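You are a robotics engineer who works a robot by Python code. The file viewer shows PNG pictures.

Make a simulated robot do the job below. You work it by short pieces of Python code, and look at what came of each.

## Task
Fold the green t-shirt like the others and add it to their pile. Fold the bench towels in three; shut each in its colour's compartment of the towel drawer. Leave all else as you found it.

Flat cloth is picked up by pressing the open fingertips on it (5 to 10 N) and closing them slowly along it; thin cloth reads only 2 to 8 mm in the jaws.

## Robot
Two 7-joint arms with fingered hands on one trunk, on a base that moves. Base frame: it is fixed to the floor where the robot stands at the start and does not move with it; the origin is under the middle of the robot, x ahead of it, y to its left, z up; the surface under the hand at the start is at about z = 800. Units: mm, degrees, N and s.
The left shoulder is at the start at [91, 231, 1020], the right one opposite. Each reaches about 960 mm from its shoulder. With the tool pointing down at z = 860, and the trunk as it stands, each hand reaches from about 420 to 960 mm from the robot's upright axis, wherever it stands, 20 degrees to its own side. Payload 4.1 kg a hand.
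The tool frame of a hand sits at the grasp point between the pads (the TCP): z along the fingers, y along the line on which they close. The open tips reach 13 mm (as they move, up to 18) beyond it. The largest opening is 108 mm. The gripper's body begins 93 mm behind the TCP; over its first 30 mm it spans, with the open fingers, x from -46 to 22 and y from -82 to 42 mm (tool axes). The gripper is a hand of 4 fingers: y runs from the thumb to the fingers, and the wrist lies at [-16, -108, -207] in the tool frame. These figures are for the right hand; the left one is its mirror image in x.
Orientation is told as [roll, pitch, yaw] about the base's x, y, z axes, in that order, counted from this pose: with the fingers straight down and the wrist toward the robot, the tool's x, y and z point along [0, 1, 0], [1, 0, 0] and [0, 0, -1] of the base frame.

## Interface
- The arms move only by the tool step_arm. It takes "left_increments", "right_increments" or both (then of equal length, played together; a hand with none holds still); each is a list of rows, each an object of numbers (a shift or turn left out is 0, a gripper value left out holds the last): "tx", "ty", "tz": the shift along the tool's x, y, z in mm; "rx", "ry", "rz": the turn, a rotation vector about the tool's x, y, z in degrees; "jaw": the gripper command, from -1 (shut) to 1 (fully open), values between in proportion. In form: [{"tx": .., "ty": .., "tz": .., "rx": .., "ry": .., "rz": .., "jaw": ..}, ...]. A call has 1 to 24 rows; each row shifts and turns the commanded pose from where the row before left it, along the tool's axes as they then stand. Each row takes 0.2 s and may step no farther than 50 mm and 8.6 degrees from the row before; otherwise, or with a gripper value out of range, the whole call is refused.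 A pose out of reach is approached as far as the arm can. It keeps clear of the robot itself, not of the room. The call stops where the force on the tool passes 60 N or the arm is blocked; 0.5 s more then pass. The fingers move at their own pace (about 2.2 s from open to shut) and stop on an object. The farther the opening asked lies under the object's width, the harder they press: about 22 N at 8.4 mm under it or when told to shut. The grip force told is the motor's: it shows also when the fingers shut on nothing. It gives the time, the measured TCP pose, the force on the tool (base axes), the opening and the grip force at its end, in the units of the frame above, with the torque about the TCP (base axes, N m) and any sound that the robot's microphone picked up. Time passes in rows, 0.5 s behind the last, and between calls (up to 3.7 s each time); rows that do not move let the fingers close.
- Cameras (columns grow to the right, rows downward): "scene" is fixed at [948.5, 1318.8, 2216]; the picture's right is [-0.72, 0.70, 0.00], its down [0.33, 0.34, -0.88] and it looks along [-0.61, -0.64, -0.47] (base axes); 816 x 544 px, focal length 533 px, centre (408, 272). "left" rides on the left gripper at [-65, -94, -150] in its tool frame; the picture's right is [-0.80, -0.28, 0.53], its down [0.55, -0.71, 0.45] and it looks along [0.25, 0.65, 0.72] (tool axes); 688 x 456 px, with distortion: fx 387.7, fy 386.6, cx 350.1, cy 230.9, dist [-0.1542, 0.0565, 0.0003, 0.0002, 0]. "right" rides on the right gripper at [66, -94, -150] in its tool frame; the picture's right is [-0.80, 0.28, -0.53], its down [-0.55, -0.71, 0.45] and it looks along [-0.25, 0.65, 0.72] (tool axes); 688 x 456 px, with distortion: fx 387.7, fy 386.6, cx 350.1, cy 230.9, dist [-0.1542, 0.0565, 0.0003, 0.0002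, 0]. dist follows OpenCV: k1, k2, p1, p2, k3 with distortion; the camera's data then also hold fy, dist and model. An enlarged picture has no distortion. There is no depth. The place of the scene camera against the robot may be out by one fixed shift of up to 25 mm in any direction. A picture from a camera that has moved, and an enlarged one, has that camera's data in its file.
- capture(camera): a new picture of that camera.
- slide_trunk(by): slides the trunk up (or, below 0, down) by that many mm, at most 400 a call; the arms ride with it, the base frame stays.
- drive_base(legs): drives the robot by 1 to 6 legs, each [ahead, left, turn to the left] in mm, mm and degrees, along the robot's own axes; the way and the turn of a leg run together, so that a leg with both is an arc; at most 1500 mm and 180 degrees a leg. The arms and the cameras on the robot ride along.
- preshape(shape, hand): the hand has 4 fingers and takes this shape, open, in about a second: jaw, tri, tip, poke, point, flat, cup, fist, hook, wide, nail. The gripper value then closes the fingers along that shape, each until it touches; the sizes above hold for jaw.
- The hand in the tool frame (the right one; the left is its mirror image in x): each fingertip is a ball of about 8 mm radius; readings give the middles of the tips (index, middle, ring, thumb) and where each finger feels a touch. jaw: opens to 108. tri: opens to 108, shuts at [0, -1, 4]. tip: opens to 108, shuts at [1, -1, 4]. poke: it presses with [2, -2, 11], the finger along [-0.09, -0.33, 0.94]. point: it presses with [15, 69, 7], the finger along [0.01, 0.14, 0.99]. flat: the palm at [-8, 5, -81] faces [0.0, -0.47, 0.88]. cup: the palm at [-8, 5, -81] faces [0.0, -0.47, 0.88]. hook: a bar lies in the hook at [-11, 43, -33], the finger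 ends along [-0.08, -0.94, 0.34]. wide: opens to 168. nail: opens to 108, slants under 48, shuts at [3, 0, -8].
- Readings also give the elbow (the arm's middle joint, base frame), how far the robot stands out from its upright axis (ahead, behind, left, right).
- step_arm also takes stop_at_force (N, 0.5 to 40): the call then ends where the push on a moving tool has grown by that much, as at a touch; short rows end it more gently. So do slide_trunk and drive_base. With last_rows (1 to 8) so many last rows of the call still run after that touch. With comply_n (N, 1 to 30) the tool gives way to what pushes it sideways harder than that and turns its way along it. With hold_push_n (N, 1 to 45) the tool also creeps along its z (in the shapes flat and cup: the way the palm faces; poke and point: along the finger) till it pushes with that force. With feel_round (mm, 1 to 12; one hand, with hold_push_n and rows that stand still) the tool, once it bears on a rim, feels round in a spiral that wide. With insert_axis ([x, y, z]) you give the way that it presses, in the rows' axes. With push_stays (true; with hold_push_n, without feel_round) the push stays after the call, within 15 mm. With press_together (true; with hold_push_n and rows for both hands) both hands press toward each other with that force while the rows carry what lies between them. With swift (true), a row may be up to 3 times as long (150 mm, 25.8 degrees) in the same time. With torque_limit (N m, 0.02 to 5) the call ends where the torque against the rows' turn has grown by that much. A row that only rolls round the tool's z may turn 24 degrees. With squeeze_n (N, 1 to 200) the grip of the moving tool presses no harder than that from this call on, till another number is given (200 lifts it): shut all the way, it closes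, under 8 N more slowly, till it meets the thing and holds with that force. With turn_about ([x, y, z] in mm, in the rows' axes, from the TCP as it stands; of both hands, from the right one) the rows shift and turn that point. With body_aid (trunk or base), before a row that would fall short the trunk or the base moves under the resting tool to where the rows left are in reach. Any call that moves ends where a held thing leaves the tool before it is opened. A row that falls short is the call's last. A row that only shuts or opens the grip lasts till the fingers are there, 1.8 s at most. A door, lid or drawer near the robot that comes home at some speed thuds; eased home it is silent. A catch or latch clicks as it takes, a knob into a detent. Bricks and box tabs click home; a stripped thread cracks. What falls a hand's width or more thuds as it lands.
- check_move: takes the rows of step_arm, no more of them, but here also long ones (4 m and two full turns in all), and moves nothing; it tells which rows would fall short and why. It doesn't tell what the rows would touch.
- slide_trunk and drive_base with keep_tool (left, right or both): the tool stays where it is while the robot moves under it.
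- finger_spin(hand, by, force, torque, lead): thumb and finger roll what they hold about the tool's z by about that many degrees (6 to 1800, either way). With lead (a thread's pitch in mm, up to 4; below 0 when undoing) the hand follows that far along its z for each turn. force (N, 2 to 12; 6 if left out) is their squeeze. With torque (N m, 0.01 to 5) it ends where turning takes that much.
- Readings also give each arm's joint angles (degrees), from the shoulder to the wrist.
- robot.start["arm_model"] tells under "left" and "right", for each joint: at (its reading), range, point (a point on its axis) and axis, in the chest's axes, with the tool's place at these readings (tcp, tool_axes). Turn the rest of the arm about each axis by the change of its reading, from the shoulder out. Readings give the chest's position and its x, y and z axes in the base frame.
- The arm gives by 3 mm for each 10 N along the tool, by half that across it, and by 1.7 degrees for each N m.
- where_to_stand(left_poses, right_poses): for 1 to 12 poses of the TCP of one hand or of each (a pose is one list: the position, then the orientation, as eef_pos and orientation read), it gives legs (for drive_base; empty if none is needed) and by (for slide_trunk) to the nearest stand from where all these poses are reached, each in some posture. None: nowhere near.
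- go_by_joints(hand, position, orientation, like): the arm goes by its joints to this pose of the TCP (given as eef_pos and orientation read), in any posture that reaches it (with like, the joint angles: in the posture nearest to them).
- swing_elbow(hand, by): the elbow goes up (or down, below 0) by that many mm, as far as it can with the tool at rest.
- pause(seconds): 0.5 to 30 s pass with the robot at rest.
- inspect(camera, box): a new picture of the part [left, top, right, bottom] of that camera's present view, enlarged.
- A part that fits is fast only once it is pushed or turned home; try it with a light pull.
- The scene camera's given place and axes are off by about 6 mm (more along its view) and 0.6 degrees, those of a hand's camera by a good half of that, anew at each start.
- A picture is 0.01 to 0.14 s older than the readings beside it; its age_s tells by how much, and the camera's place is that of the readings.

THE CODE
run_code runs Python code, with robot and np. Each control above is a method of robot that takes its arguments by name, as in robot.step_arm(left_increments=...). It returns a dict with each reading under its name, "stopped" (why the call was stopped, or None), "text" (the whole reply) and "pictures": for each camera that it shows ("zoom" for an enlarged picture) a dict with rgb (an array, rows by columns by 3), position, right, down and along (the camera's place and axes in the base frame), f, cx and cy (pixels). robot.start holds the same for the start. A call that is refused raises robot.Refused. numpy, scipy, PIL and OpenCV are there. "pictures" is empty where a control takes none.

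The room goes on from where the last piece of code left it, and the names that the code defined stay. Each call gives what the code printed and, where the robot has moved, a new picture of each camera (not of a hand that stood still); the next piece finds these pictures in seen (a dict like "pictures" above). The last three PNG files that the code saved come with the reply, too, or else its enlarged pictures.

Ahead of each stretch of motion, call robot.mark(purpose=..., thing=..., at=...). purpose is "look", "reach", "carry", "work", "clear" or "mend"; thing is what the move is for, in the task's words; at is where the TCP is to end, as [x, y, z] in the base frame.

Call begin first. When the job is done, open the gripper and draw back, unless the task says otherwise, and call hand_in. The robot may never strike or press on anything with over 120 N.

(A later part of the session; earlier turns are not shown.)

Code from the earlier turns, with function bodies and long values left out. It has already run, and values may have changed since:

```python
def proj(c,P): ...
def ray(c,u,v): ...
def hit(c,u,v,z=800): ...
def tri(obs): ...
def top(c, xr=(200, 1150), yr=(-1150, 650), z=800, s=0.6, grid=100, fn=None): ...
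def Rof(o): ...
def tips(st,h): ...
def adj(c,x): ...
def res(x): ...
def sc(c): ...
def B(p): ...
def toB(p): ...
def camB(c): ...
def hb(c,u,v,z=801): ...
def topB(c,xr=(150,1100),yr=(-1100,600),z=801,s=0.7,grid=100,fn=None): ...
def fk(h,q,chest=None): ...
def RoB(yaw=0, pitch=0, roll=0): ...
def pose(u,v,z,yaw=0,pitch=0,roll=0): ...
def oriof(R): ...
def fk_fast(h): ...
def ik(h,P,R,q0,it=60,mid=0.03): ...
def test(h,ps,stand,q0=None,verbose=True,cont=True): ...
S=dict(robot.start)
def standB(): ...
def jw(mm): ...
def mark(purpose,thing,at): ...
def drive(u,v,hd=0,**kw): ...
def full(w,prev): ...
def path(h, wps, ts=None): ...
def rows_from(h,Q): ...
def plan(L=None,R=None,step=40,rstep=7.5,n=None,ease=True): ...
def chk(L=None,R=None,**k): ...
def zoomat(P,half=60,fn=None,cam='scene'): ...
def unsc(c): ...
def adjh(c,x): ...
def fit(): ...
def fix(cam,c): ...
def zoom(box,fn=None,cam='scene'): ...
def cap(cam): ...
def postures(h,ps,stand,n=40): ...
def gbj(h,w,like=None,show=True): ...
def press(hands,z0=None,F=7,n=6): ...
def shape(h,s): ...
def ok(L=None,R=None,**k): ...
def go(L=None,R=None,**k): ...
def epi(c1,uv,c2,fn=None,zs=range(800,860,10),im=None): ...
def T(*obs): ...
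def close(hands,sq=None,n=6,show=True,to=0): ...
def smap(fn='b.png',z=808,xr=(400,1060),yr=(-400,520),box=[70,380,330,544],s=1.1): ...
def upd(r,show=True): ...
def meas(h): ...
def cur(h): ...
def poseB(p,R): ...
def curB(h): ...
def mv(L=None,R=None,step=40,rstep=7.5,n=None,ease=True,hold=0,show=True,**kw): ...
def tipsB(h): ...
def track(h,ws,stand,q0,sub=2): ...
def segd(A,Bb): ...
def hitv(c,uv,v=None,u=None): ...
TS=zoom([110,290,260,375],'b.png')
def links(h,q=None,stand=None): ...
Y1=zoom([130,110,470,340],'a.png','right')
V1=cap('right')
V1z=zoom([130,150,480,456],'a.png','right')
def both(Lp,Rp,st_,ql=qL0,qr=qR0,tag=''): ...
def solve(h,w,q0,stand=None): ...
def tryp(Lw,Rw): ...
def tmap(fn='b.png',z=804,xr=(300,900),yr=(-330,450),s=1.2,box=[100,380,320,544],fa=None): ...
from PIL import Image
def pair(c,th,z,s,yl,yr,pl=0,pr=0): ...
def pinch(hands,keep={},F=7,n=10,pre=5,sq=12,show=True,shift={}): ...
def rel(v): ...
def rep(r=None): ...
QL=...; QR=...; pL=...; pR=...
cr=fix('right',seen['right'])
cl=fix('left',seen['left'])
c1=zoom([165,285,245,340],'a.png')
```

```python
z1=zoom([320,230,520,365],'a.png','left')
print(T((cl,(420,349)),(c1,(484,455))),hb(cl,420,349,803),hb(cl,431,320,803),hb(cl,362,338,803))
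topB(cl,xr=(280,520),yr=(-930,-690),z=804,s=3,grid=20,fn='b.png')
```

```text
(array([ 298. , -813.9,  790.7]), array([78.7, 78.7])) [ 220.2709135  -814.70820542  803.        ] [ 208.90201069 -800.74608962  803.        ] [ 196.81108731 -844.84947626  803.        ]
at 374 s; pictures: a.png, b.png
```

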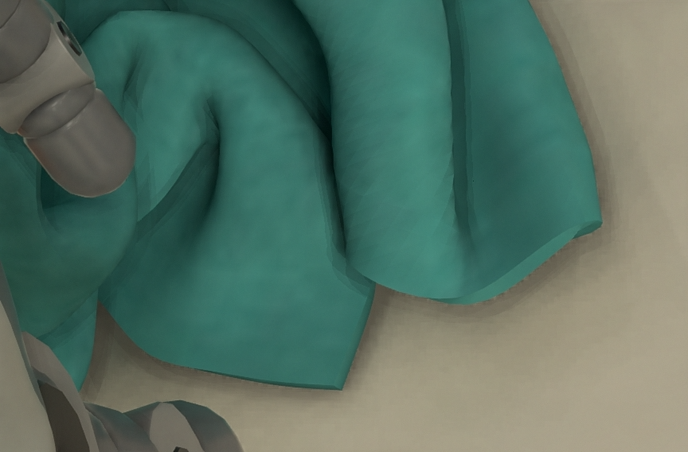

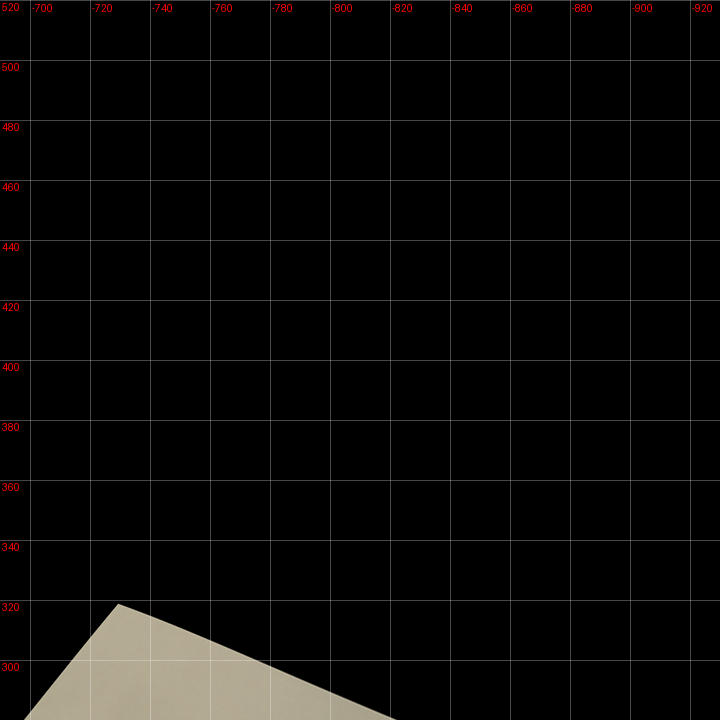

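```python
cl=cap('left')
print(T((z1,(342,388)),(c1,(484,455))),hb(z1,342,388,803),hb(z1,375,285,803),hb(z1,160,362,803))
topB(cl,xr=(280,520),yr=(-930,-690),z=804,s=3,grid=20,fn='b.png')
```

```text
(array([ 381. , -768. ,  805.9]), array([0.9, 0.9])) [ 382.5645919  -769.68522092  803.        ] [ 365.76306347 -783.61362852  803.        ] [ 416.05692986 -798.00834901  803.        ]
at 374 s; pictures: b.png
```

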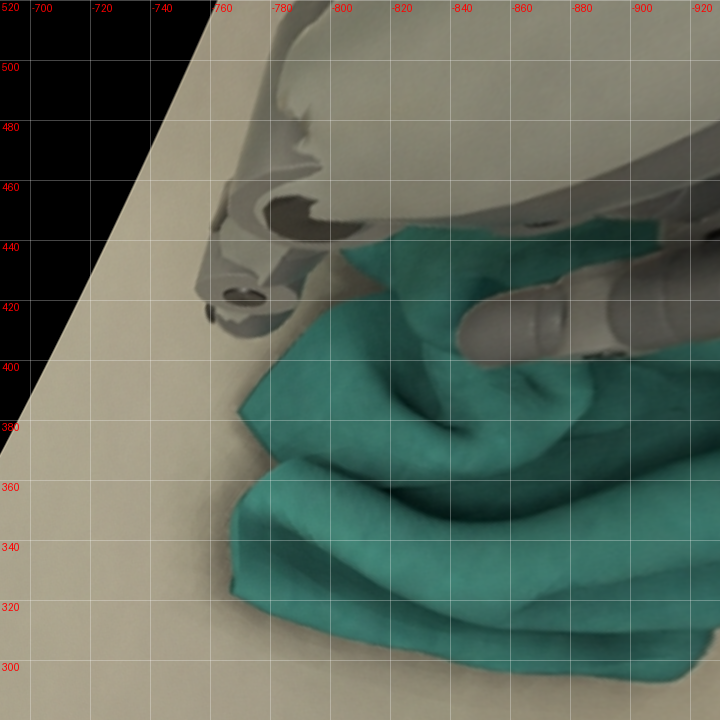

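```python
r=go(L=[(383,-780,850,-89,-2,0,31),(384,-788,818,-88,-3,0,31)],step=28,show=False)
print(tipsB('left')[[0,3]])
r=pinch(['left'],keep={'left':-0.2},F=5,sq=14,pre=3,n=7)
if S['left_width']>1:
    mark('carry','teal towel: lift it by the corner',(330,-740,1380))
    r=go(L=[(384,-786,870,-88,-3,0),(380,-790,960,-88,-8,0)],step=25)
```

```text
[[ 385.2 -812.6  814.1]
 [ 386.1 -767.   813.3]]
  L [386.8, -786.7, 813.7, -88.1, -3.2, 0.2] F [0.2, -0.6, 5.0] w 12.0 g 13.8 q [59, 78, -80, 125, 34, -52, 77]
  R [-26.7, -817.8, 861.0, 0.2, 12.5, -0.2] F [-0.2, 0.8, -0.2] w 33.8 g 0.1 q [62, 52, -53, 115, 86, -76, -9]
  t 379.3 stand [-3.8, -227.7, 1095.9, -80.8]
  elbows [ 605. -408. 1099.] [-393. -684. 1035.]
  L [378.7, -791.1, 957.4, -87.9, -7.8, -0.4] F [0.8, 0.2, -0.2] w 12.3 g 13.6 q [73, 85, -75, 132, 49, -57, 72]
  R [-26.6, -818.2, 860.9, 0.2, 12.5, -0.1] F [-0.3, -0.7, 0.7] w 33.8 g 0.1 q [62, 52, -53, 115, 86, -76, -9]
  t 381.4 stand [-3.8, -227.7, 1095.6, -80.8]
  elbows [ 605. -386. 1172.] [-393. -684. 1035.]
at 382 s; pictures: scene, left
```

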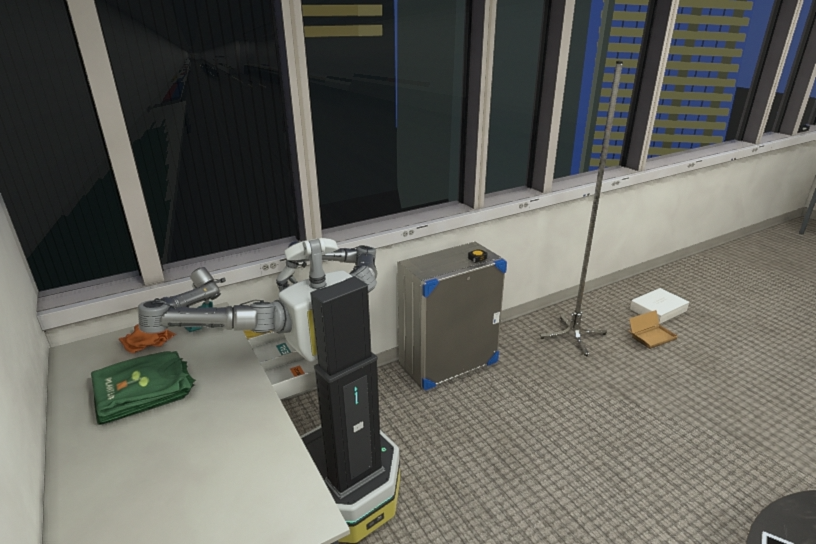

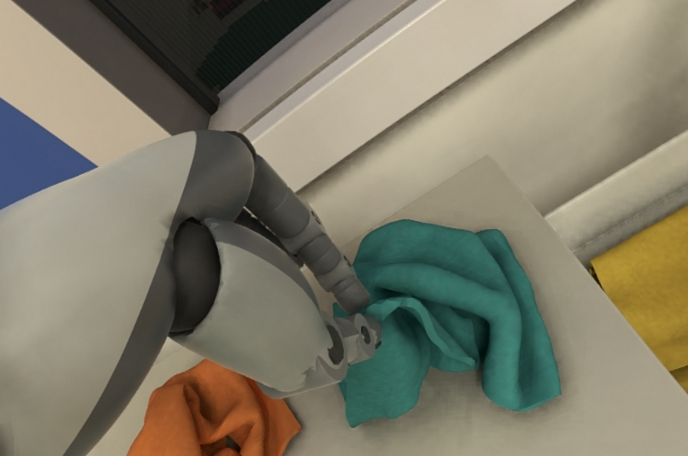

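```python
def RF(a,l,z,yaw=0,*rest,st=None):
    st=standB() if st is None else st;t=np.radians(st[3])
    return (st[0]+a*np.cos(t)-l*np.sin(t),st[1]+a*np.sin(t)+l*np.cos(t),z,yaw+st[3],*rest)
st=standB();ql=np.array(S['left_joint angles']);qr=np.array(S['right_joint angles'])
Lp=[(375,-805,1120,-88,-18,0),(350,-805,1290,-90,-30,0),RF(610,140,1395,-15,-38,0)]
Rp=[RF(580,-140,950,65,5,0,40),RF(570,-190,1020,35,0,15,40),RF(560,-230,1070,10,0,35,40)]
QL,QR,pL,pR=both([poseB(*meas('left'))]+Lp,[poseB(*meas('right'))]+Rp,st,ql,qr);print(QL.round()[::2],QR.round()[::2],pL[-1].round(),pR[-1].round())
if ok(Lp,Rp):
    r=go(L=Lp,R=Rp,step=38)
```

```text
Traceback (most recent call last):
  File "code140", line 7, in <module>
    QL,QR,pL,pR=both([poseB(*meas('left'))]+Lp,[poseB(*meas('right'))]+Rp,st,ql,qr);print(QL.round()[::2],QR.round()[::2],pL[-1].round(),pR[-1].round())
                ~~~~^^^^^^^^^^^^^^^^^^^^^^^^^^^^^^^^^^^^^^^^^^^^^^^^^^^^^^^^^^^^^^^
  File "code81", line 4, in both
    eL,pL,QL=track('left',Lp,st_,ql);eR,pR,QR=track('right',Rp,st_,qr)
                                              ~~~~~^^^^^^^^^^^^^^^^^^^
  File "code43", line 4, in track
    W=np.array([full(w,np.zeros(6)) for w in ws]);tt=np.linspace(0,len(W)-1,(len(W)-1)*sub+1)
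ValueError: setting an array element with a sequence. The requested array has an inhomogeneous shape after 1 dimensions. The detected shape was (4,) + inhomogeneous part.
at 382 s; pictures: none, as the robot has not moved
```

```python
def sim(Lp=None,Rp=None,st=None,sub=2,verbose=True):
    st=standB() if st is None else st;out={}
    for h,P in(('left',Lp),('right',Rp)):
        if P is None: continue
        W=path(h,P)[:,:6];e,p,Q=track(h,[tuple(w) for w in W],st,np.array(S[h+'_joint angles'],float),sub);out[h]=(e,p,Q)
        if verbose: print(h,'err',e.round().tolist(),'elbow z',p[:,1,2].round().tolist(),'\n',Q[::sub].round())
    if len(out)==2 and len(out['left'][1])==len(out['right'][1]): print('dist',[round(segd(a,b)) for a,b in zip(out['left'][1],out['right'][1])])
    return out
o=sim(Lp,Rp)
if ok(Lp,Rp):
    r=go(L=Lp,R=Rp,step=38)
```

```text
left err [0.0, 0.0, 0.0, 0.0, 0.0, 0.0, 0.0] elbow z [1171.0, 1198.0, 1221.0, 1243.0, 1264.0, 1286.0, 1311.0] 
 [[ 73.  85. -75. 131.  49. -57.  72.]
 [ 87.  88. -68. 129.  61. -61.  67.]
 [100.  86. -61. 122.  68. -66.  61.]
 [111.  72. -59. 116.  66. -72.  65.]]
right err [0.0, 0.0, 0.0, 0.0, 0.0, 0.0, 0.0] elbow z [1035.0, 1053.0, 1072.0, 1087.0, 1102.0, 1112.0, 1126.0] 
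 [[ 62.  51. -53. 114.  86. -76. -10.]
 [ 63.  59. -45. 120.  88. -74.   6.]
 [ 59.  71. -36. 124.  92. -69.  35.]
 [ 49.  84. -26. 127.  95. -57.  61.]]
dist [419, 437, 457, 468, 468, 468, 468]
  L [232.3, -808.9, 1391.6, -95.8, -37.9, -0.3] F [-1.0, 0.3, -1.3] w 10.3 g 14.0 q [111, 72, -58, 117, 66, -72, 65]
  R [-143.5, -817.3, 1070.0, -70.8, 0.0, 35.2] F [-0.1, 0.1, 0.7] w 38.3 g 0.1 q [48, 85, -24, 128, 96, -57, 61]
  t 386.8 stand [-3.8, -227.7, 1096.3, -80.8]
  elbows [ 529. -452. 1311.] [-551. -540. 1128.]
at 387 s; pictures: scene, right, left
```

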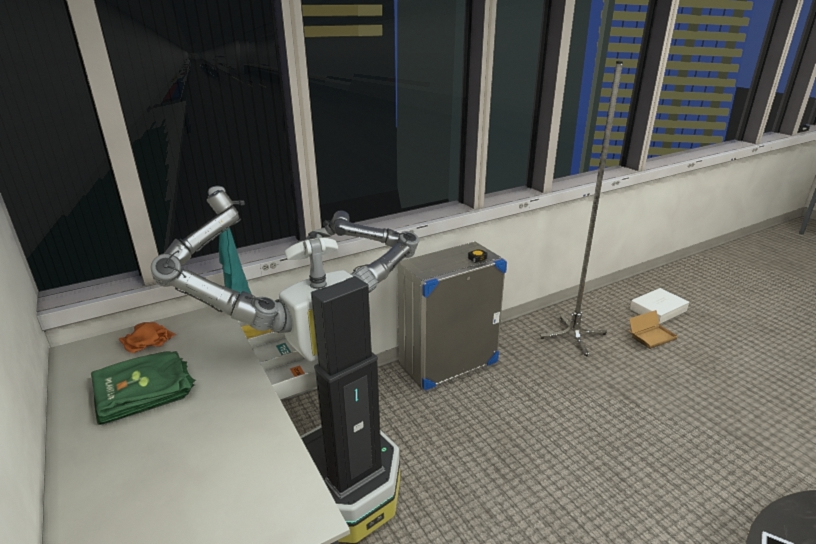

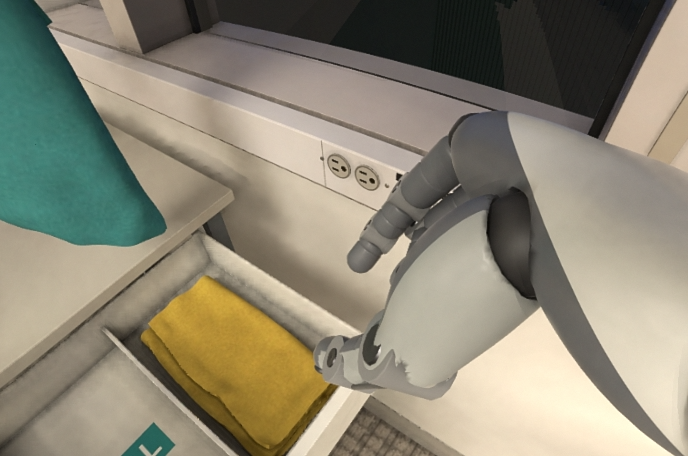

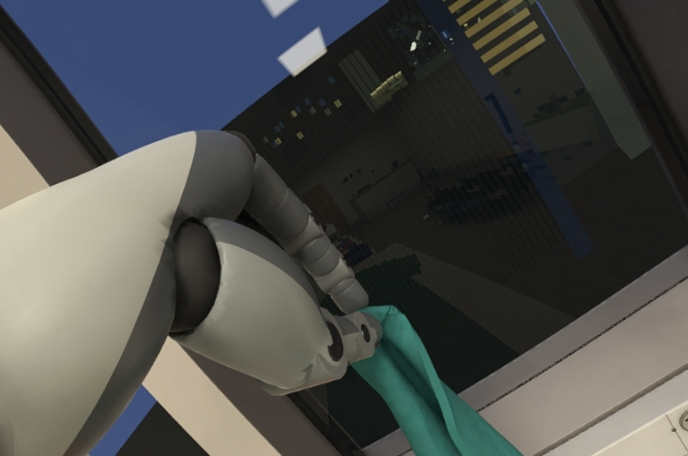

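```python
def drives(wps,**kw):
    s=standB();s=np.array([s[0],s[1],s[3]]);legs=[]
    for u,v,hd in wps:
        th=np.radians(hd-s[2]);a=np.radians(s[2])
        d=np.array([[np.cos(a),np.sin(a)],[-np.sin(a),np.cos(a)]])@(np.array([u,v])-s[:2])
        if abs(th)>1e-3:
            V=np.array([[np.sin(th),-(1-np.cos(th))],[1-np.cos(th),np.sin(th)]])/th;d=np.linalg.solve(V,d)
        legs.append([float(d[0]),float(d[1]),float(np.degrees(th))]);s=np.array([u,v,hd],float)
    return upd(robot.drive_base(legs=legs,**kw))
mark('carry','teal towel to the free part of the bench',(490,90,1392))
r=drives([(-135,-185,-42),(-125,-50,0)])
c1=zoomat((490,90,1120),half=130,fn='a.png')
```

```text
L [488.5, 92.7, 1391.7, -15.0, -38.0, -0.3] F [-0.1, 0.5, -1.7] w 9.7 g 13.9 q [111, 72, -58, 117, 66, -72, 65]
  R [437.0, -279.3, 1067.0, 9.9, 0.0, 35.2] F [-0.1, -0.4, 0.2] w 38.3 g 0.1 q [48, 85, -24, 128, 95, -57, 61]
  t 392.0 stand [-120.0, -45.6, 1097.5, 0.5]
  elbows [ 185.  441. 1309.] [  98. -639. 1126.]
at 392 s; pictures: scene, right, left, a.png
```

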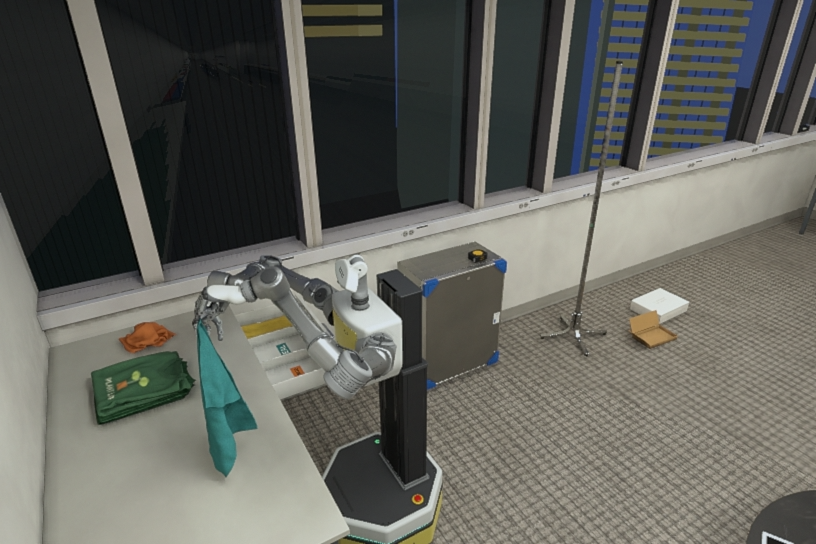

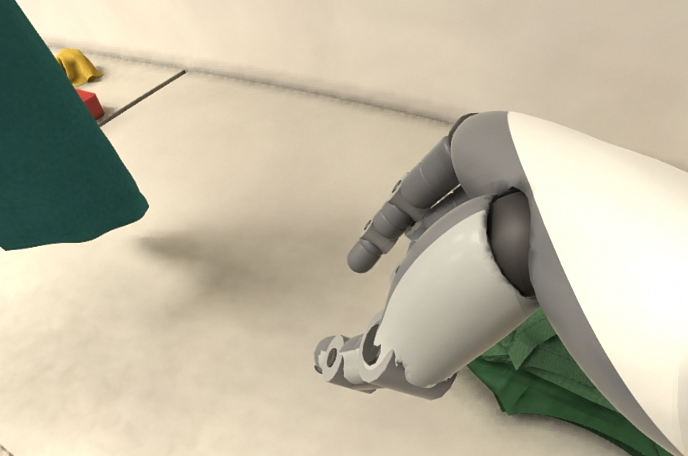

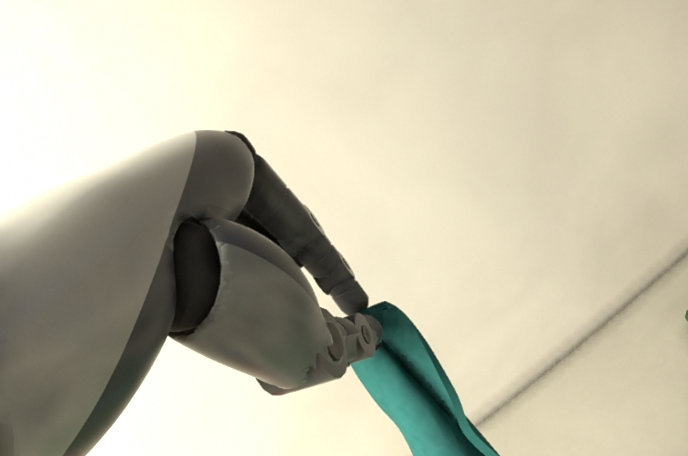

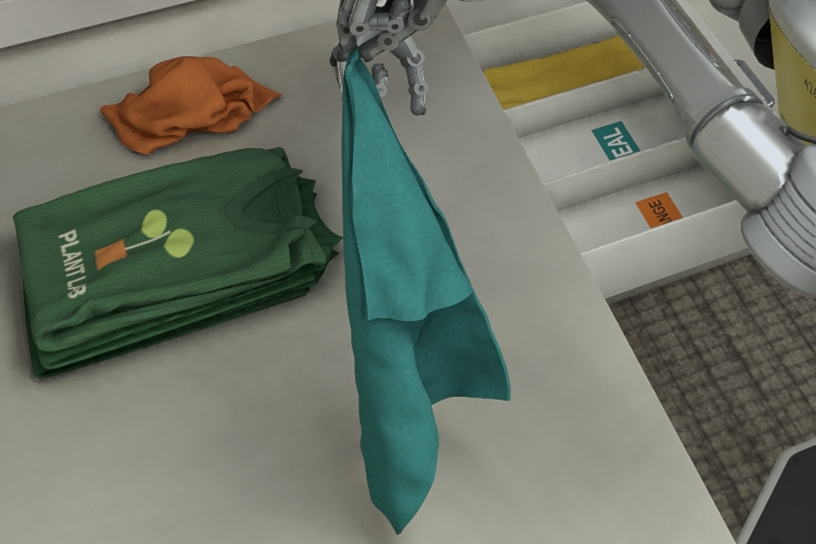

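```python
c1=zoomat((490,90,1120),half=130);cr=cap('right')
print('C',T((c1,(400,533)),(cr,(149,207))),'D',T((c1,(510,400)),(cr,(5,250))))
A0=poseB(*meas('left'))[:3]
for v in (60,90,120,150,180): p=hitv(c1,(366,320),v=v);print(p.round(),np.linalg.norm(p-A0).round())
for w in [(490,60,1370,-110,-30,0),(490,60,1370,-115,-25,25),(490,60,1370,-125,-20,30),(470,40,1360,-135,-20,30)]:
    o=sim([w],None,sub=4,verbose=False);e,p,Q=o['left'];print(w,e.round(),Q[-1].round(),p[-1][1:3].round().tolist())
Image.fromarray(c1['rgb']).save('a.png')
```

```text
C (array([566.3, 138.1, 844.1]), array([7.9, 7.9])) D (array([410.3, 122.4, 944.1]), array([14.5, 14.5]))
[ 538.   60. 1058.] 339.0
[ 540.   90. 1082.] 314.0
[ 541.  120. 1106.] 292.0
[ 543.  150. 1130.] 273.0
[ 544.  180. 1154.] 259.0
(490, 60, 1370, -110, -30, 0) [0. 0. 0. 0. 0.] [ 109.   40.  -30.   38.  138. -109.  -44.] [[295.0, 280.0, 1300.0], [573.0, 240.0, 1495.0]]
(490, 60, 1370, -115, -25, 25) [0. 0. 0. 0. 0.] [101.  52. -32.  68. 135. -87. -52.] [[276.0, 364.0, 1266.0], [500.0, 254.0, 1500.0]]
(490, 60, 1370, -125, -20, 30) [0. 0. 0. 0. 0.] [103.  49. -31.  62. 136. -94. -62.] [[282.0, 345.0, 1275.0], [512.0, 247.0, 1509.0]]
(470, 40, 1360, -135, -20, 30) [0. 0. 0. 0. 0.] [ 102.   46.  -28.   61.  139. -100.  -66.] [[294.0, 325.0, 1269.0], [524.0, 220.0, 1499.0]]
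at 396 s; pictures: a.png
```

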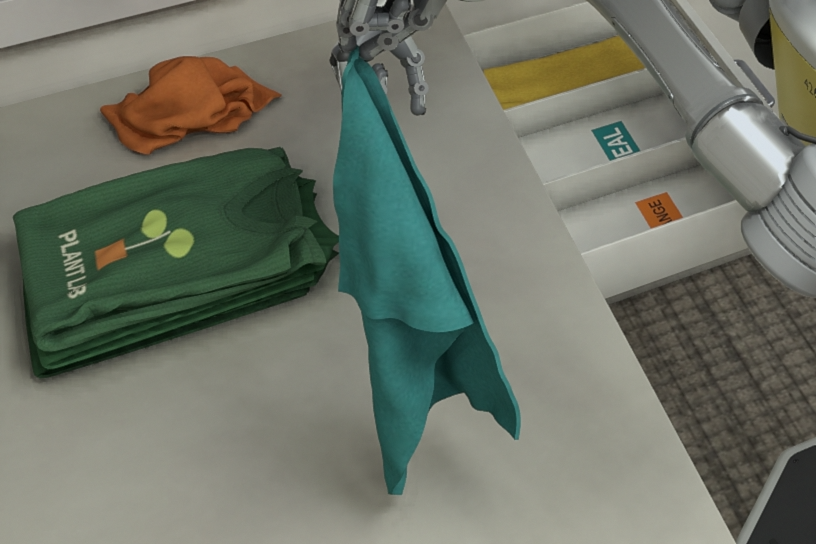

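```python
mark('reach','teal towel: the second corner of its short edge',(490,-20,1100))
Lp=[(490,80,1388,-65,-33,15),(490,65,1385,-120,-22,28)];Rp=[(455,-230,1080,3,0,40,40),(480,-185,1090,-3,0,45,40)]
o=sim(Lp,Rp)
r=go(L=Lp,R=Rp,rstep=5.5)
```

```text
left err [0.0, 0.0, 0.0, 0.0, 0.0] elbow z [1310.0, 1298.0, 1286.0, 1276.0, 1283.0] 
 [[110.  71. -58. 117.  65. -72.  65.]
 [104.  71. -48. 101. 107. -54.   3.]
 [104.  51. -32.  62. 135. -93. -58.]]
right err [0.0, 0.0, 0.0, 0.0, 0.0] elbow z [1127.0, 1119.0, 1110.0, 1100.0, 1089.0] 
 [[ 46.  85. -24. 128.  96. -56.  60.]
 [ 52.  79. -29. 131.  83. -57.  79.]
 [ 56.  71. -33. 131.  70. -60.  94.]]
dist [468, 467, 438, 412, 387]
STOPPED: stopped in row 20 (left hand): the held thing left the tool; the commanded pose is now the measured one
  L [489.7, 65.0, 1385.2, -118.2, -22.4, 27.7] F [-0.1, -0.4, -0.3] w 0.0 g 6.7 q [102, 52, -29, 65, 133, -92, -54]
  R [479.0, -185.0, 1090.7, -2.8, -0.2, 44.8] F [-0.5, 0.3, 0.1] w 38.3 g 0.1 q [56, 70, -32, 131, 70, -61, 94]
  t 401.6 stand [-120.0, -45.6, 1097.2, 0.5]
  elbows [ 276.  349. 1273.] [ 184. -599. 1083.]
at 402 s; pictures: scene, right, left
```

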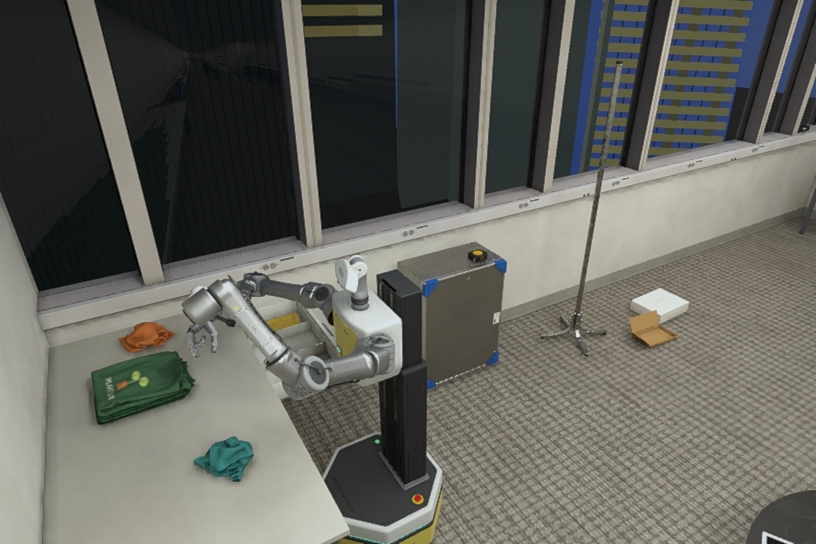

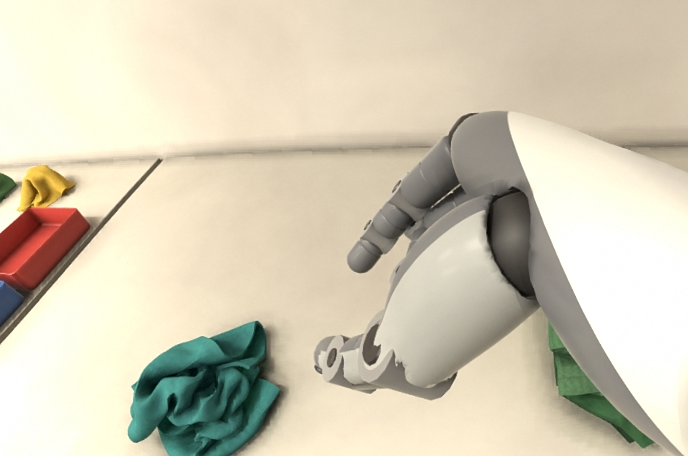

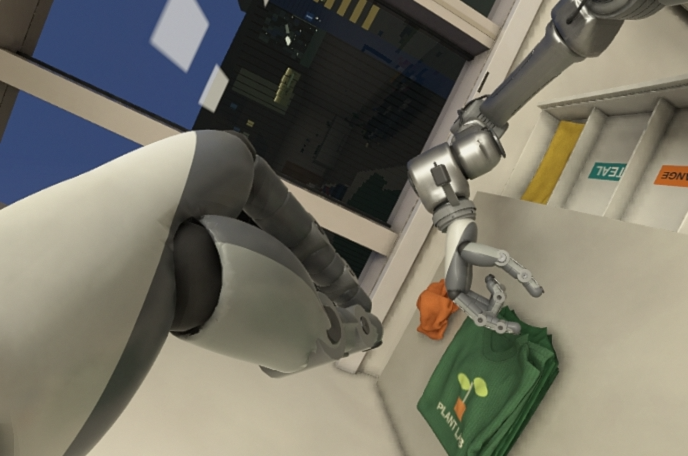

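```python
c1=zoomat((490,65,1120),half=130,fn='a.png');cr=cap('right');Image.fromarray(cr['rgb']).save('b.png')
```

```text
at 402 s; pictures: a.png, b.png
```

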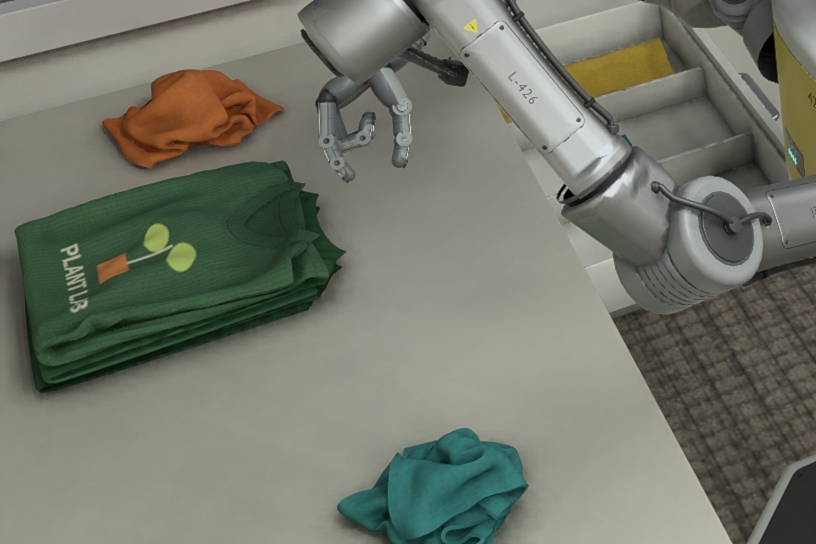

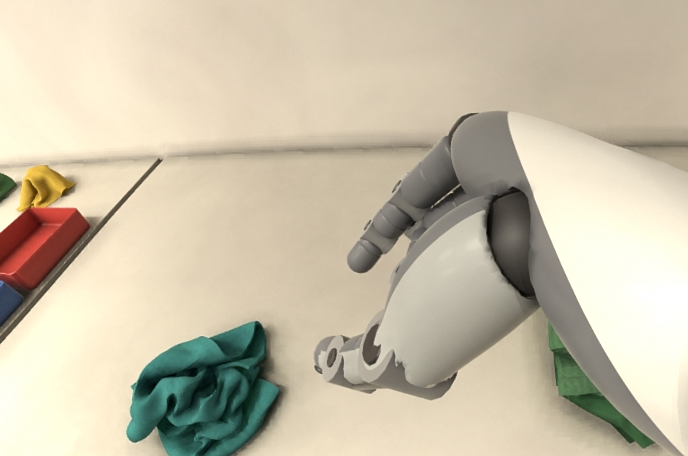

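```python
c1=zoom([183,428,267,484],'a.png');z1=zoom([100,310,320,456],'b.png','right')
```

```text
at 402 s; pictures: a.png, b.png
```

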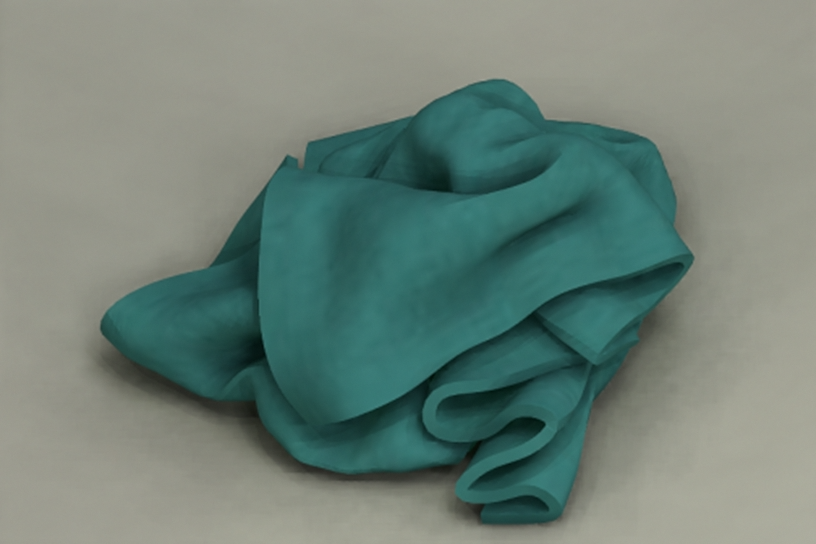

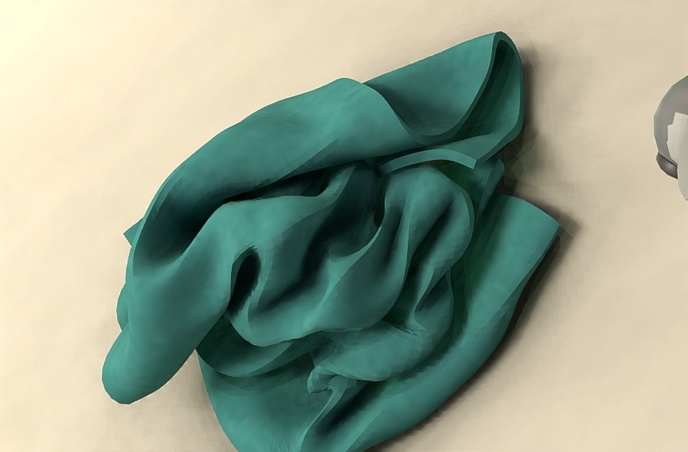

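```python
sp={'a':(288,157),'b':(307,142),'c':(102,328),'d':(320,420),'e':(692,258),'f':(595,362),'g':(482,520),'h':(260,300),'i':(560,515),'j':(638,338),'k':(500,80)}
rp={'1':(558,222),'2':(475,165),'3':(500,33),'4':(345,80),'5':(125,233),'6':(120,402),'7':(502,162),'8':(310,388),'9':(420,143),'10':(522,120),'11':(130,270)}
for a,p in sp.items():
    for b,q in rp.items():
        P,e=T((c1,p),(z1,q))
        if e[0]<2.5 and 795<P[2]<900: print(a,b,P,e)
print(hb(z1,558,222,804),hb(z1,505,193,804),hb(z1,500,335,804))
```

```text
a 4 [538.7  51.1 886.2] [0.5 0.5]
a 7 [535.3  -4.7 834.9] [0.1 0.1]
b 2 [528.6   1.6 844.3] [0. 0.]
b 9 [528.7  20.4 861.1] [0.9 0.9]
c 3 [605.6  31.4 822.4] [2.3 2.3]
f 11 [464.2 145.7 836.7] [0.8 0.8]
h 4 [556.5  78.1 853.1] [2.3 2.3]
[524.70010846 -24.88405905 804.        ] [533.28344845   5.61446722 804.        ] [476.16061482 -17.1620495  804.        ]
at 402 s; pictures: none, as the robot has not moved
```

```python
print(T((c1,sp['a']),(z1,rp['2'])),T((c1,sp['b']),(z1,rp['1'])),hb(c1,*sp['g'],803),hb(c1,*sp['d'],835))
mark('mend','teal towel: fell on the bench, take it again by a corner',(520,200,960))
Lp=[(500,130,1200,-90,-15,15,40),(520,195,955,-65,-8,0,44)];Rp=[(500,-150,1020,30,0,20,44),(520,-95,950,65,-8,0,44)]
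o=sim(Lp,Rp)
r=go(L=Lp,R=Rp,step=42)
cl=cap('left');cr=cap('right')
zl=zoomat((520,80,840),half=170,fn='a.png',cam='left');zr=zoomat((520,40,840),half=170,fn='b.png',cam='right')
```

```text
(array([532.9,   3.3, 841. ]), array([3., 3.])) (array([524.1, -30.2, 814.1]), array([2.7, 2.7])) [512.13397732 160.84632984 803.        ] [551.52650673 121.92252283 835.        ]
left err [0.0, 0.0, 0.0, 0.0, 0.0] elbow z [1276.0, 1227.0, 1195.0, 1155.0, 1116.0] 
 [[103.  50. -29.  64. 133. -92. -55.]
 [ 83.  67. -38.  97. 123. -72. -36.]
 [ 64.  72. -52. 107. 107. -55. -21.]]
right err [0.0, 0.0, 0.0, 0.0, 0.0] elbow z [1086.0, 1096.0, 1097.0, 1079.0, 1056.0] 
 [[ 55.  70. -32. 131.  70. -61.  93.]
 [ 67.  60. -45. 117.  84. -67.  47.]
 [ 66.  51. -50. 112.  81. -60.   7.]]
dist [386, 356, 333, 300, 290]
  L [520.0, 192.0, 955.5, -65.0, -8.5, -0.2] F [-0.8, -0.2, -0.6] w 41.6 g 0.1 q [65, 74, -52, 108, 108, -54, -21]
  R [519.2, -97.2, 950.8, 65.3, -8.0, -0.4] F [-0.7, 0.3, -0.5] w 42.7 g 0.0 q [66, 50, -49, 112, 80, -61, 7]
  t 406.0 stand [-120.0, -45.6, 1093.0, 0.5]
  elbows [ 183.  509. 1120.] [ 279. -496. 1049.]
at 406 s; pictures: scene, right, left, a.png, b.png
```

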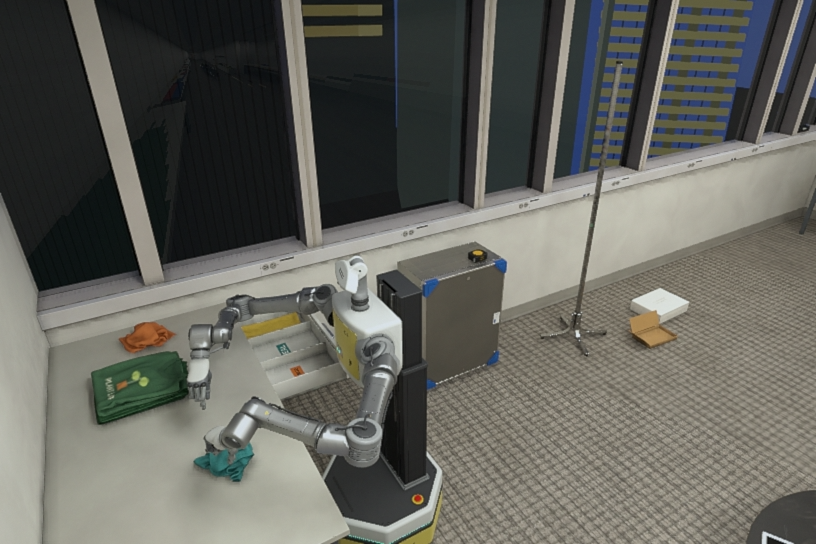

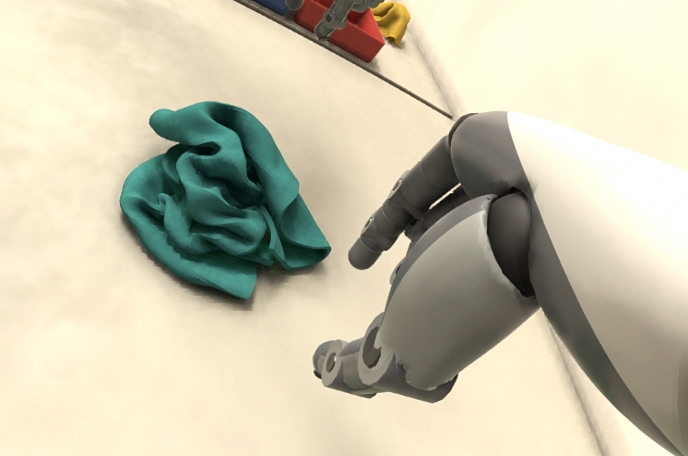

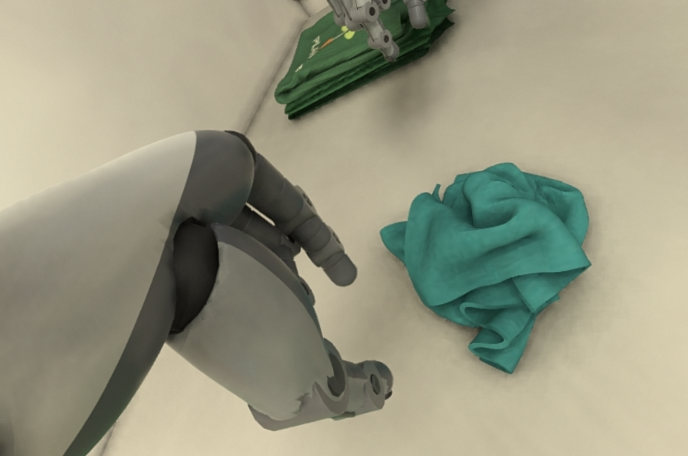

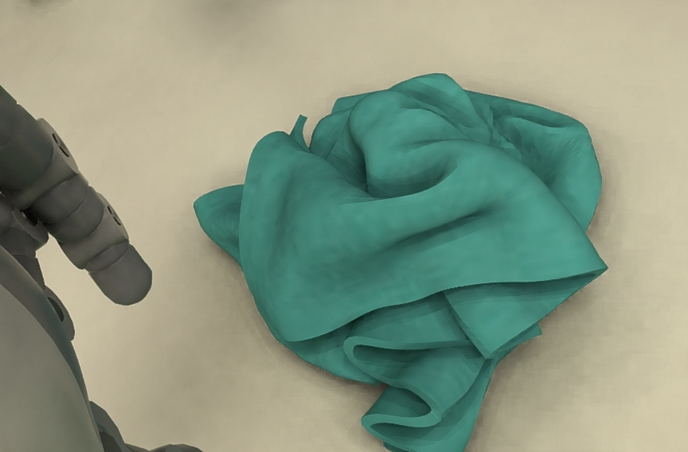

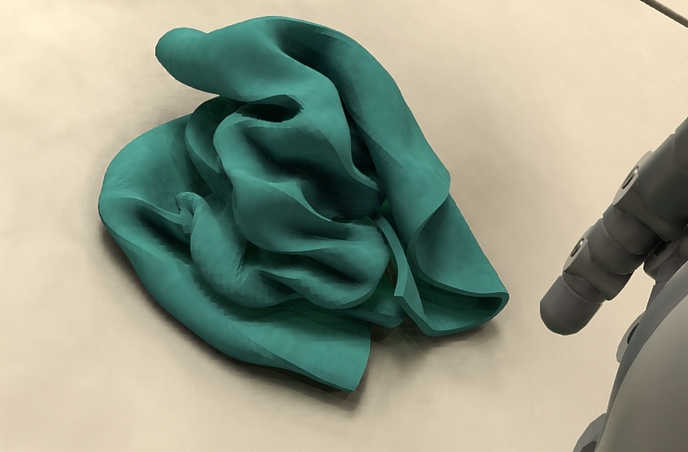

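```python
za=zoom([205,225,325,305],'a.png','right');zb=zoom([115,165,235,245],'b.png','right');zc=zoom([450,255,630,375],'c.png','left')
```

```text
at 406 s; pictures: a.png, b.png, c.png
```

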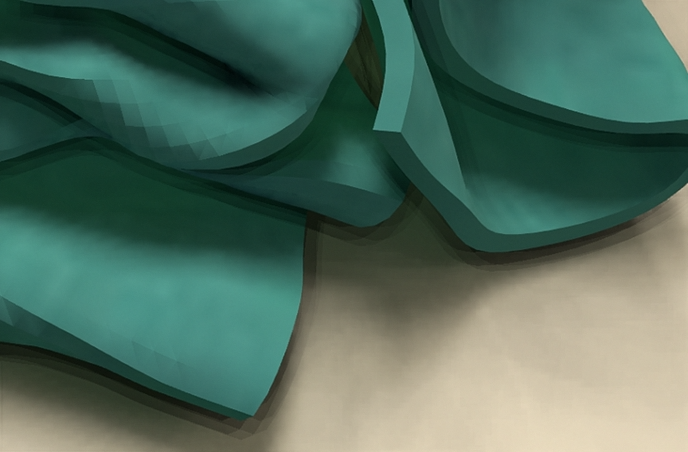

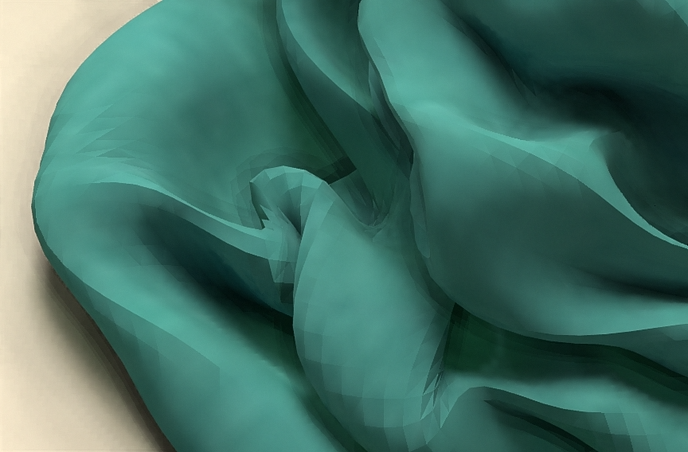

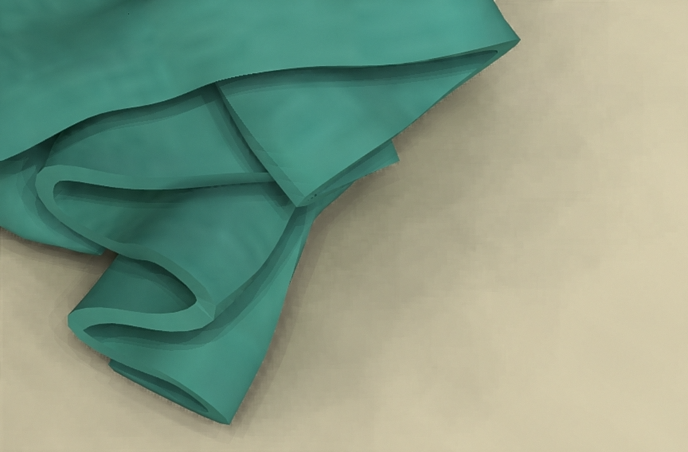

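```python
print('corner',T((za,(385,131)),(zl,(303,117)),(z1,(475,163))))
for nm,a,b in [('c fold',(zr,(505,296)),(z1,(500,35))),('low bend',(zr,(430,335)),(z1,(522,122))),('dip9',(zr,(413,255)),(z1,(422,140))),('top4',(zr,(448,190)),(z1,(352,82))),('short edge in',(zr,(381,218)),(z1,(383,166))),('short mid',(zr,(401,258)),(z1,(435,153))),('fold1',(zr,(356,390)),(z1,(558,222))),('lump',(zr,(388,252)),(z1,(440,170))),('7',(zr,(400,324)),(z1,(502,162)))]:
    print(nm,T(a,b))
print('f',T((zc,(300,205)),(c1,(595,362))),'e',T((zc,(518,40)),(c1,(692,258))),'f edge in',T((zc,(220,88)),(c1,(540,315))),'g',T((zc,(110,362)),(c1,(482,517))),'d',T((zl,(290,340)),(c1,(320,421))))
topB(cr,xr=(420,640),yr=(-60,180),z=835,s=3,grid=20,fn='a.png')
```

```text
corner (array([533.5,   2.9, 838.3]), array([2.9, 1.3, 3.3]))
c fold (array([601. ,  25.8, 826.2]), array([2.9, 2.9]))
low bend (array([573.3,  14.9, 792.9]), array([2.9, 2.9]))
dip9 (array([545.4,  38.5, 827.7]), array([5.4, 5.4]))
top4 (array([569.6,  91.1, 826.3]), array([6., 6.]))
short edge in (array([532.1,  58.4, 822.4]), array([3., 3.]))
short mid (array([537.3,  28.2, 832.7]), array([2.9, 2.9]))
fold1 (array([514.9, -43.8, 835.2]), array([3.3, 3.3]))
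lump (array([519.5,   7.1, 858.5]), array([0.8, 0.8]))
7 (array([543.2,   2. , 817.9]), array([3.3, 3.3]))
f (array([464. , 145.5, 835.7]), array([1.2, 1.2])) e (array([422.4, 118.3, 837.7]), array([1.6, 1.6])) f edge in (array([475.4, 119. , 839. ]), array([1.3, 1.3])) g (array([511.7, 164.2, 807.2]), array([0.7, 0.7])) d (array([548.8, 118.1, 825. ]), array([4.8, 4.8]))
at 406 s; pictures: a.png
```

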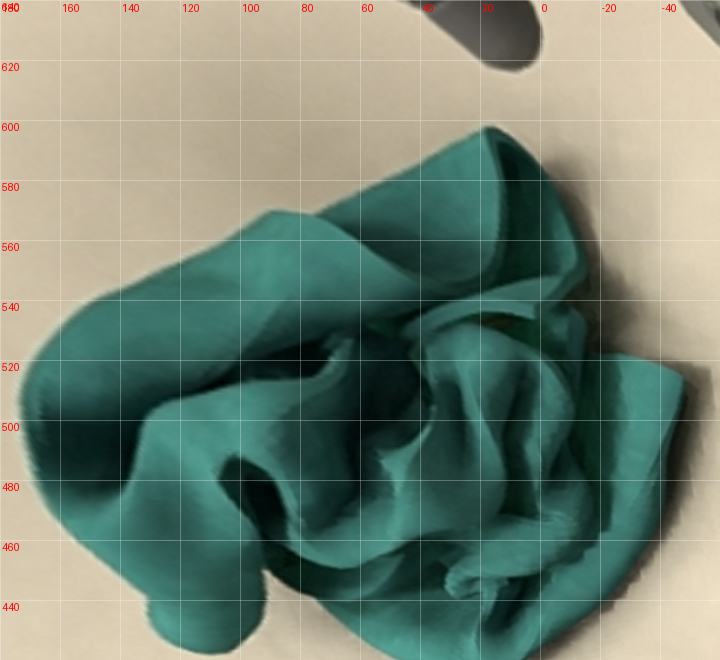

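```python
for yw,pt,rl in [(-90,-45,0),(-75,-45,0),(-80,-40,0),(-70,-40,-10)]:
    d=np.array([np.cos(np.radians(yw)),np.sin(np.radians(yw))])
    Lp=[(*(np.array([450,120])-75*d),880,yw,pt+10,rl),(*(np.array([450,120])-45*d),842,yw,pt,rl),(450,120,836,yw,pt,rl),(460,110,1000,yw,pt,rl),(490,70,1380,-105,-28,20)]
    print(yw,pt);o=sim(Lp,None,sub=2)
print('under edge',T((zc,(215,178)),(c1,(520,378))),'j',hb(zc,398,160,803),'boundary',hb(zc,310,212,815),hb(zc,232,422,808))
```

```text
-90 -45
left err [0.0, 0.0, 0.0, 0.0, 0.0, 0.0, 0.0, 0.0, 0.0, 0.0, 0.0] elbow z [1116.0, 1071.0, 1009.0, 982.0, 953.0, 947.0, 941.0, 980.0, 1019.0, 1136.0, 1265.0] 
 [[ 65.  73. -52. 107. 108. -55. -21.]
 [ 41.  67. -34.  96. 143. -65. -72.]
 [ 35.  59. -31.  92. 146. -65. -80.]
 [ 36.  56. -33.  95. 142. -60. -77.]
 [ 48.  63. -29. 102. 146. -57. -60.]
 [101.  55. -32.  70. 133. -83. -43.]]
-75 -45
left err [0.0, 0.0, 0.0, 0.0, 0.0, 0.0, 0.0, 0.0, 0.0, 0.0, 0.0] elbow z [1116.0, 1083.0, 1029.0, 993.0, 956.0, 950.0, 945.0, 993.0, 1041.0, 1144.0, 1265.0] 
 [[ 65.  73. -52. 107. 108. -55. -21.]
 [ 32.  76. -31. 112. 139. -42. -63.]
 [ 25.  65. -27. 107. 142. -43. -74.]
 [ 29.  62. -32. 108. 137. -38. -70.]
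 [ 44.  71. -31. 115. 138. -35. -51.]
 [101.  55. -32.  70. 133. -83. -43.]]
-80 -40
left err [0.0, 0.0, 0.0, 0.0, 0.0, 0.0, 0.0, 0.0, 0.0, 0.0, 0.0] elbow z [1116.0, 1084.0, 1038.0, 1008.0, 975.0, 969.0, 964.0, 1009.0, 1051.0, 1147.0, 1264.0] 
 [[ 65.  73. -52. 107. 108. -55. -21.]
 [ 38.  75. -36. 109. 136. -49. -62.]
 [ 31.  66. -32. 104. 140. -49. -72.]
 [ 34.  62. -36. 106. 135. -43. -68.]
 [ 49.  70. -33. 112. 137. -43. -50.]
 [101.  54. -32.  70. 133. -84. -43.]]
-70 -40
left err [0.0, 0.0, 0.0, 0.0, 0.0, 0.0, 0.0, 0.0, 0.0, 0.0, 0.0] elbow z [1116.0, 1086.0, 1044.0, 1012.0, 977.0, 971.0, 965.0, 1011.0, 1054.0, 1149.0, 1263.0] 
 [[ 65.  73. -52. 107. 108. -55. -21.]
 [ 37.  76. -37. 111. 138. -46. -53.]
 [ 30.  67. -32. 106. 141. -46. -65.]
 [ 34.  63. -36. 106. 136. -41. -60.]
 [ 49.  71. -34. 112. 138. -41. -42.]
 [100.  54. -31.  70. 132. -84. -42.]]
under edge (array([484.8, 128.8, 822.1]), array([3.9, 3.9])) j [448.71414113 123.18109009 803.        ] boundary [465.14886831 138.37647321 815.        ] [486.55846167 178.34326497 808.        ]
at 406 s; pictures: none, as the robot has not moved
```

```python
mark('mend','teal towel: its jutting corner',(450,120,836))
r=go(L=[(455,200,895,-76,-28,0,36),(443,170,845,-80,-40,0,36)],step=30)
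print(tipsB('left')[[0,3]])
z2=zoom([270,200,570,400],'a.png','left');c2=zoom([195,425,285,485],'b.png')
```

```text
L [444.3, 166.7, 843.5, -79.5, -40.4, -0.4] F [0.8, -0.1, -0.2] w 38.0 g 0.1 q [30, 66, -30, 105, 141, -49, -72]
  R [519.0, -96.7, 950.8, 65.3, -8.0, -0.4] F [-0.8, -0.2, -0.1] w 42.7 g 0.1 q [65, 50, -49, 112, 80, -61, 6]
  t 407.7 stand [-120.0, -45.6, 1098.2, 0.5]
  elbows [108. 523. 981.] [ 281. -496. 1050.]
[[447.6 144.4 856.9]
 [442.7 184.4 824.6]]
at 408 s; pictures: scene, left, a.png, b.png
```

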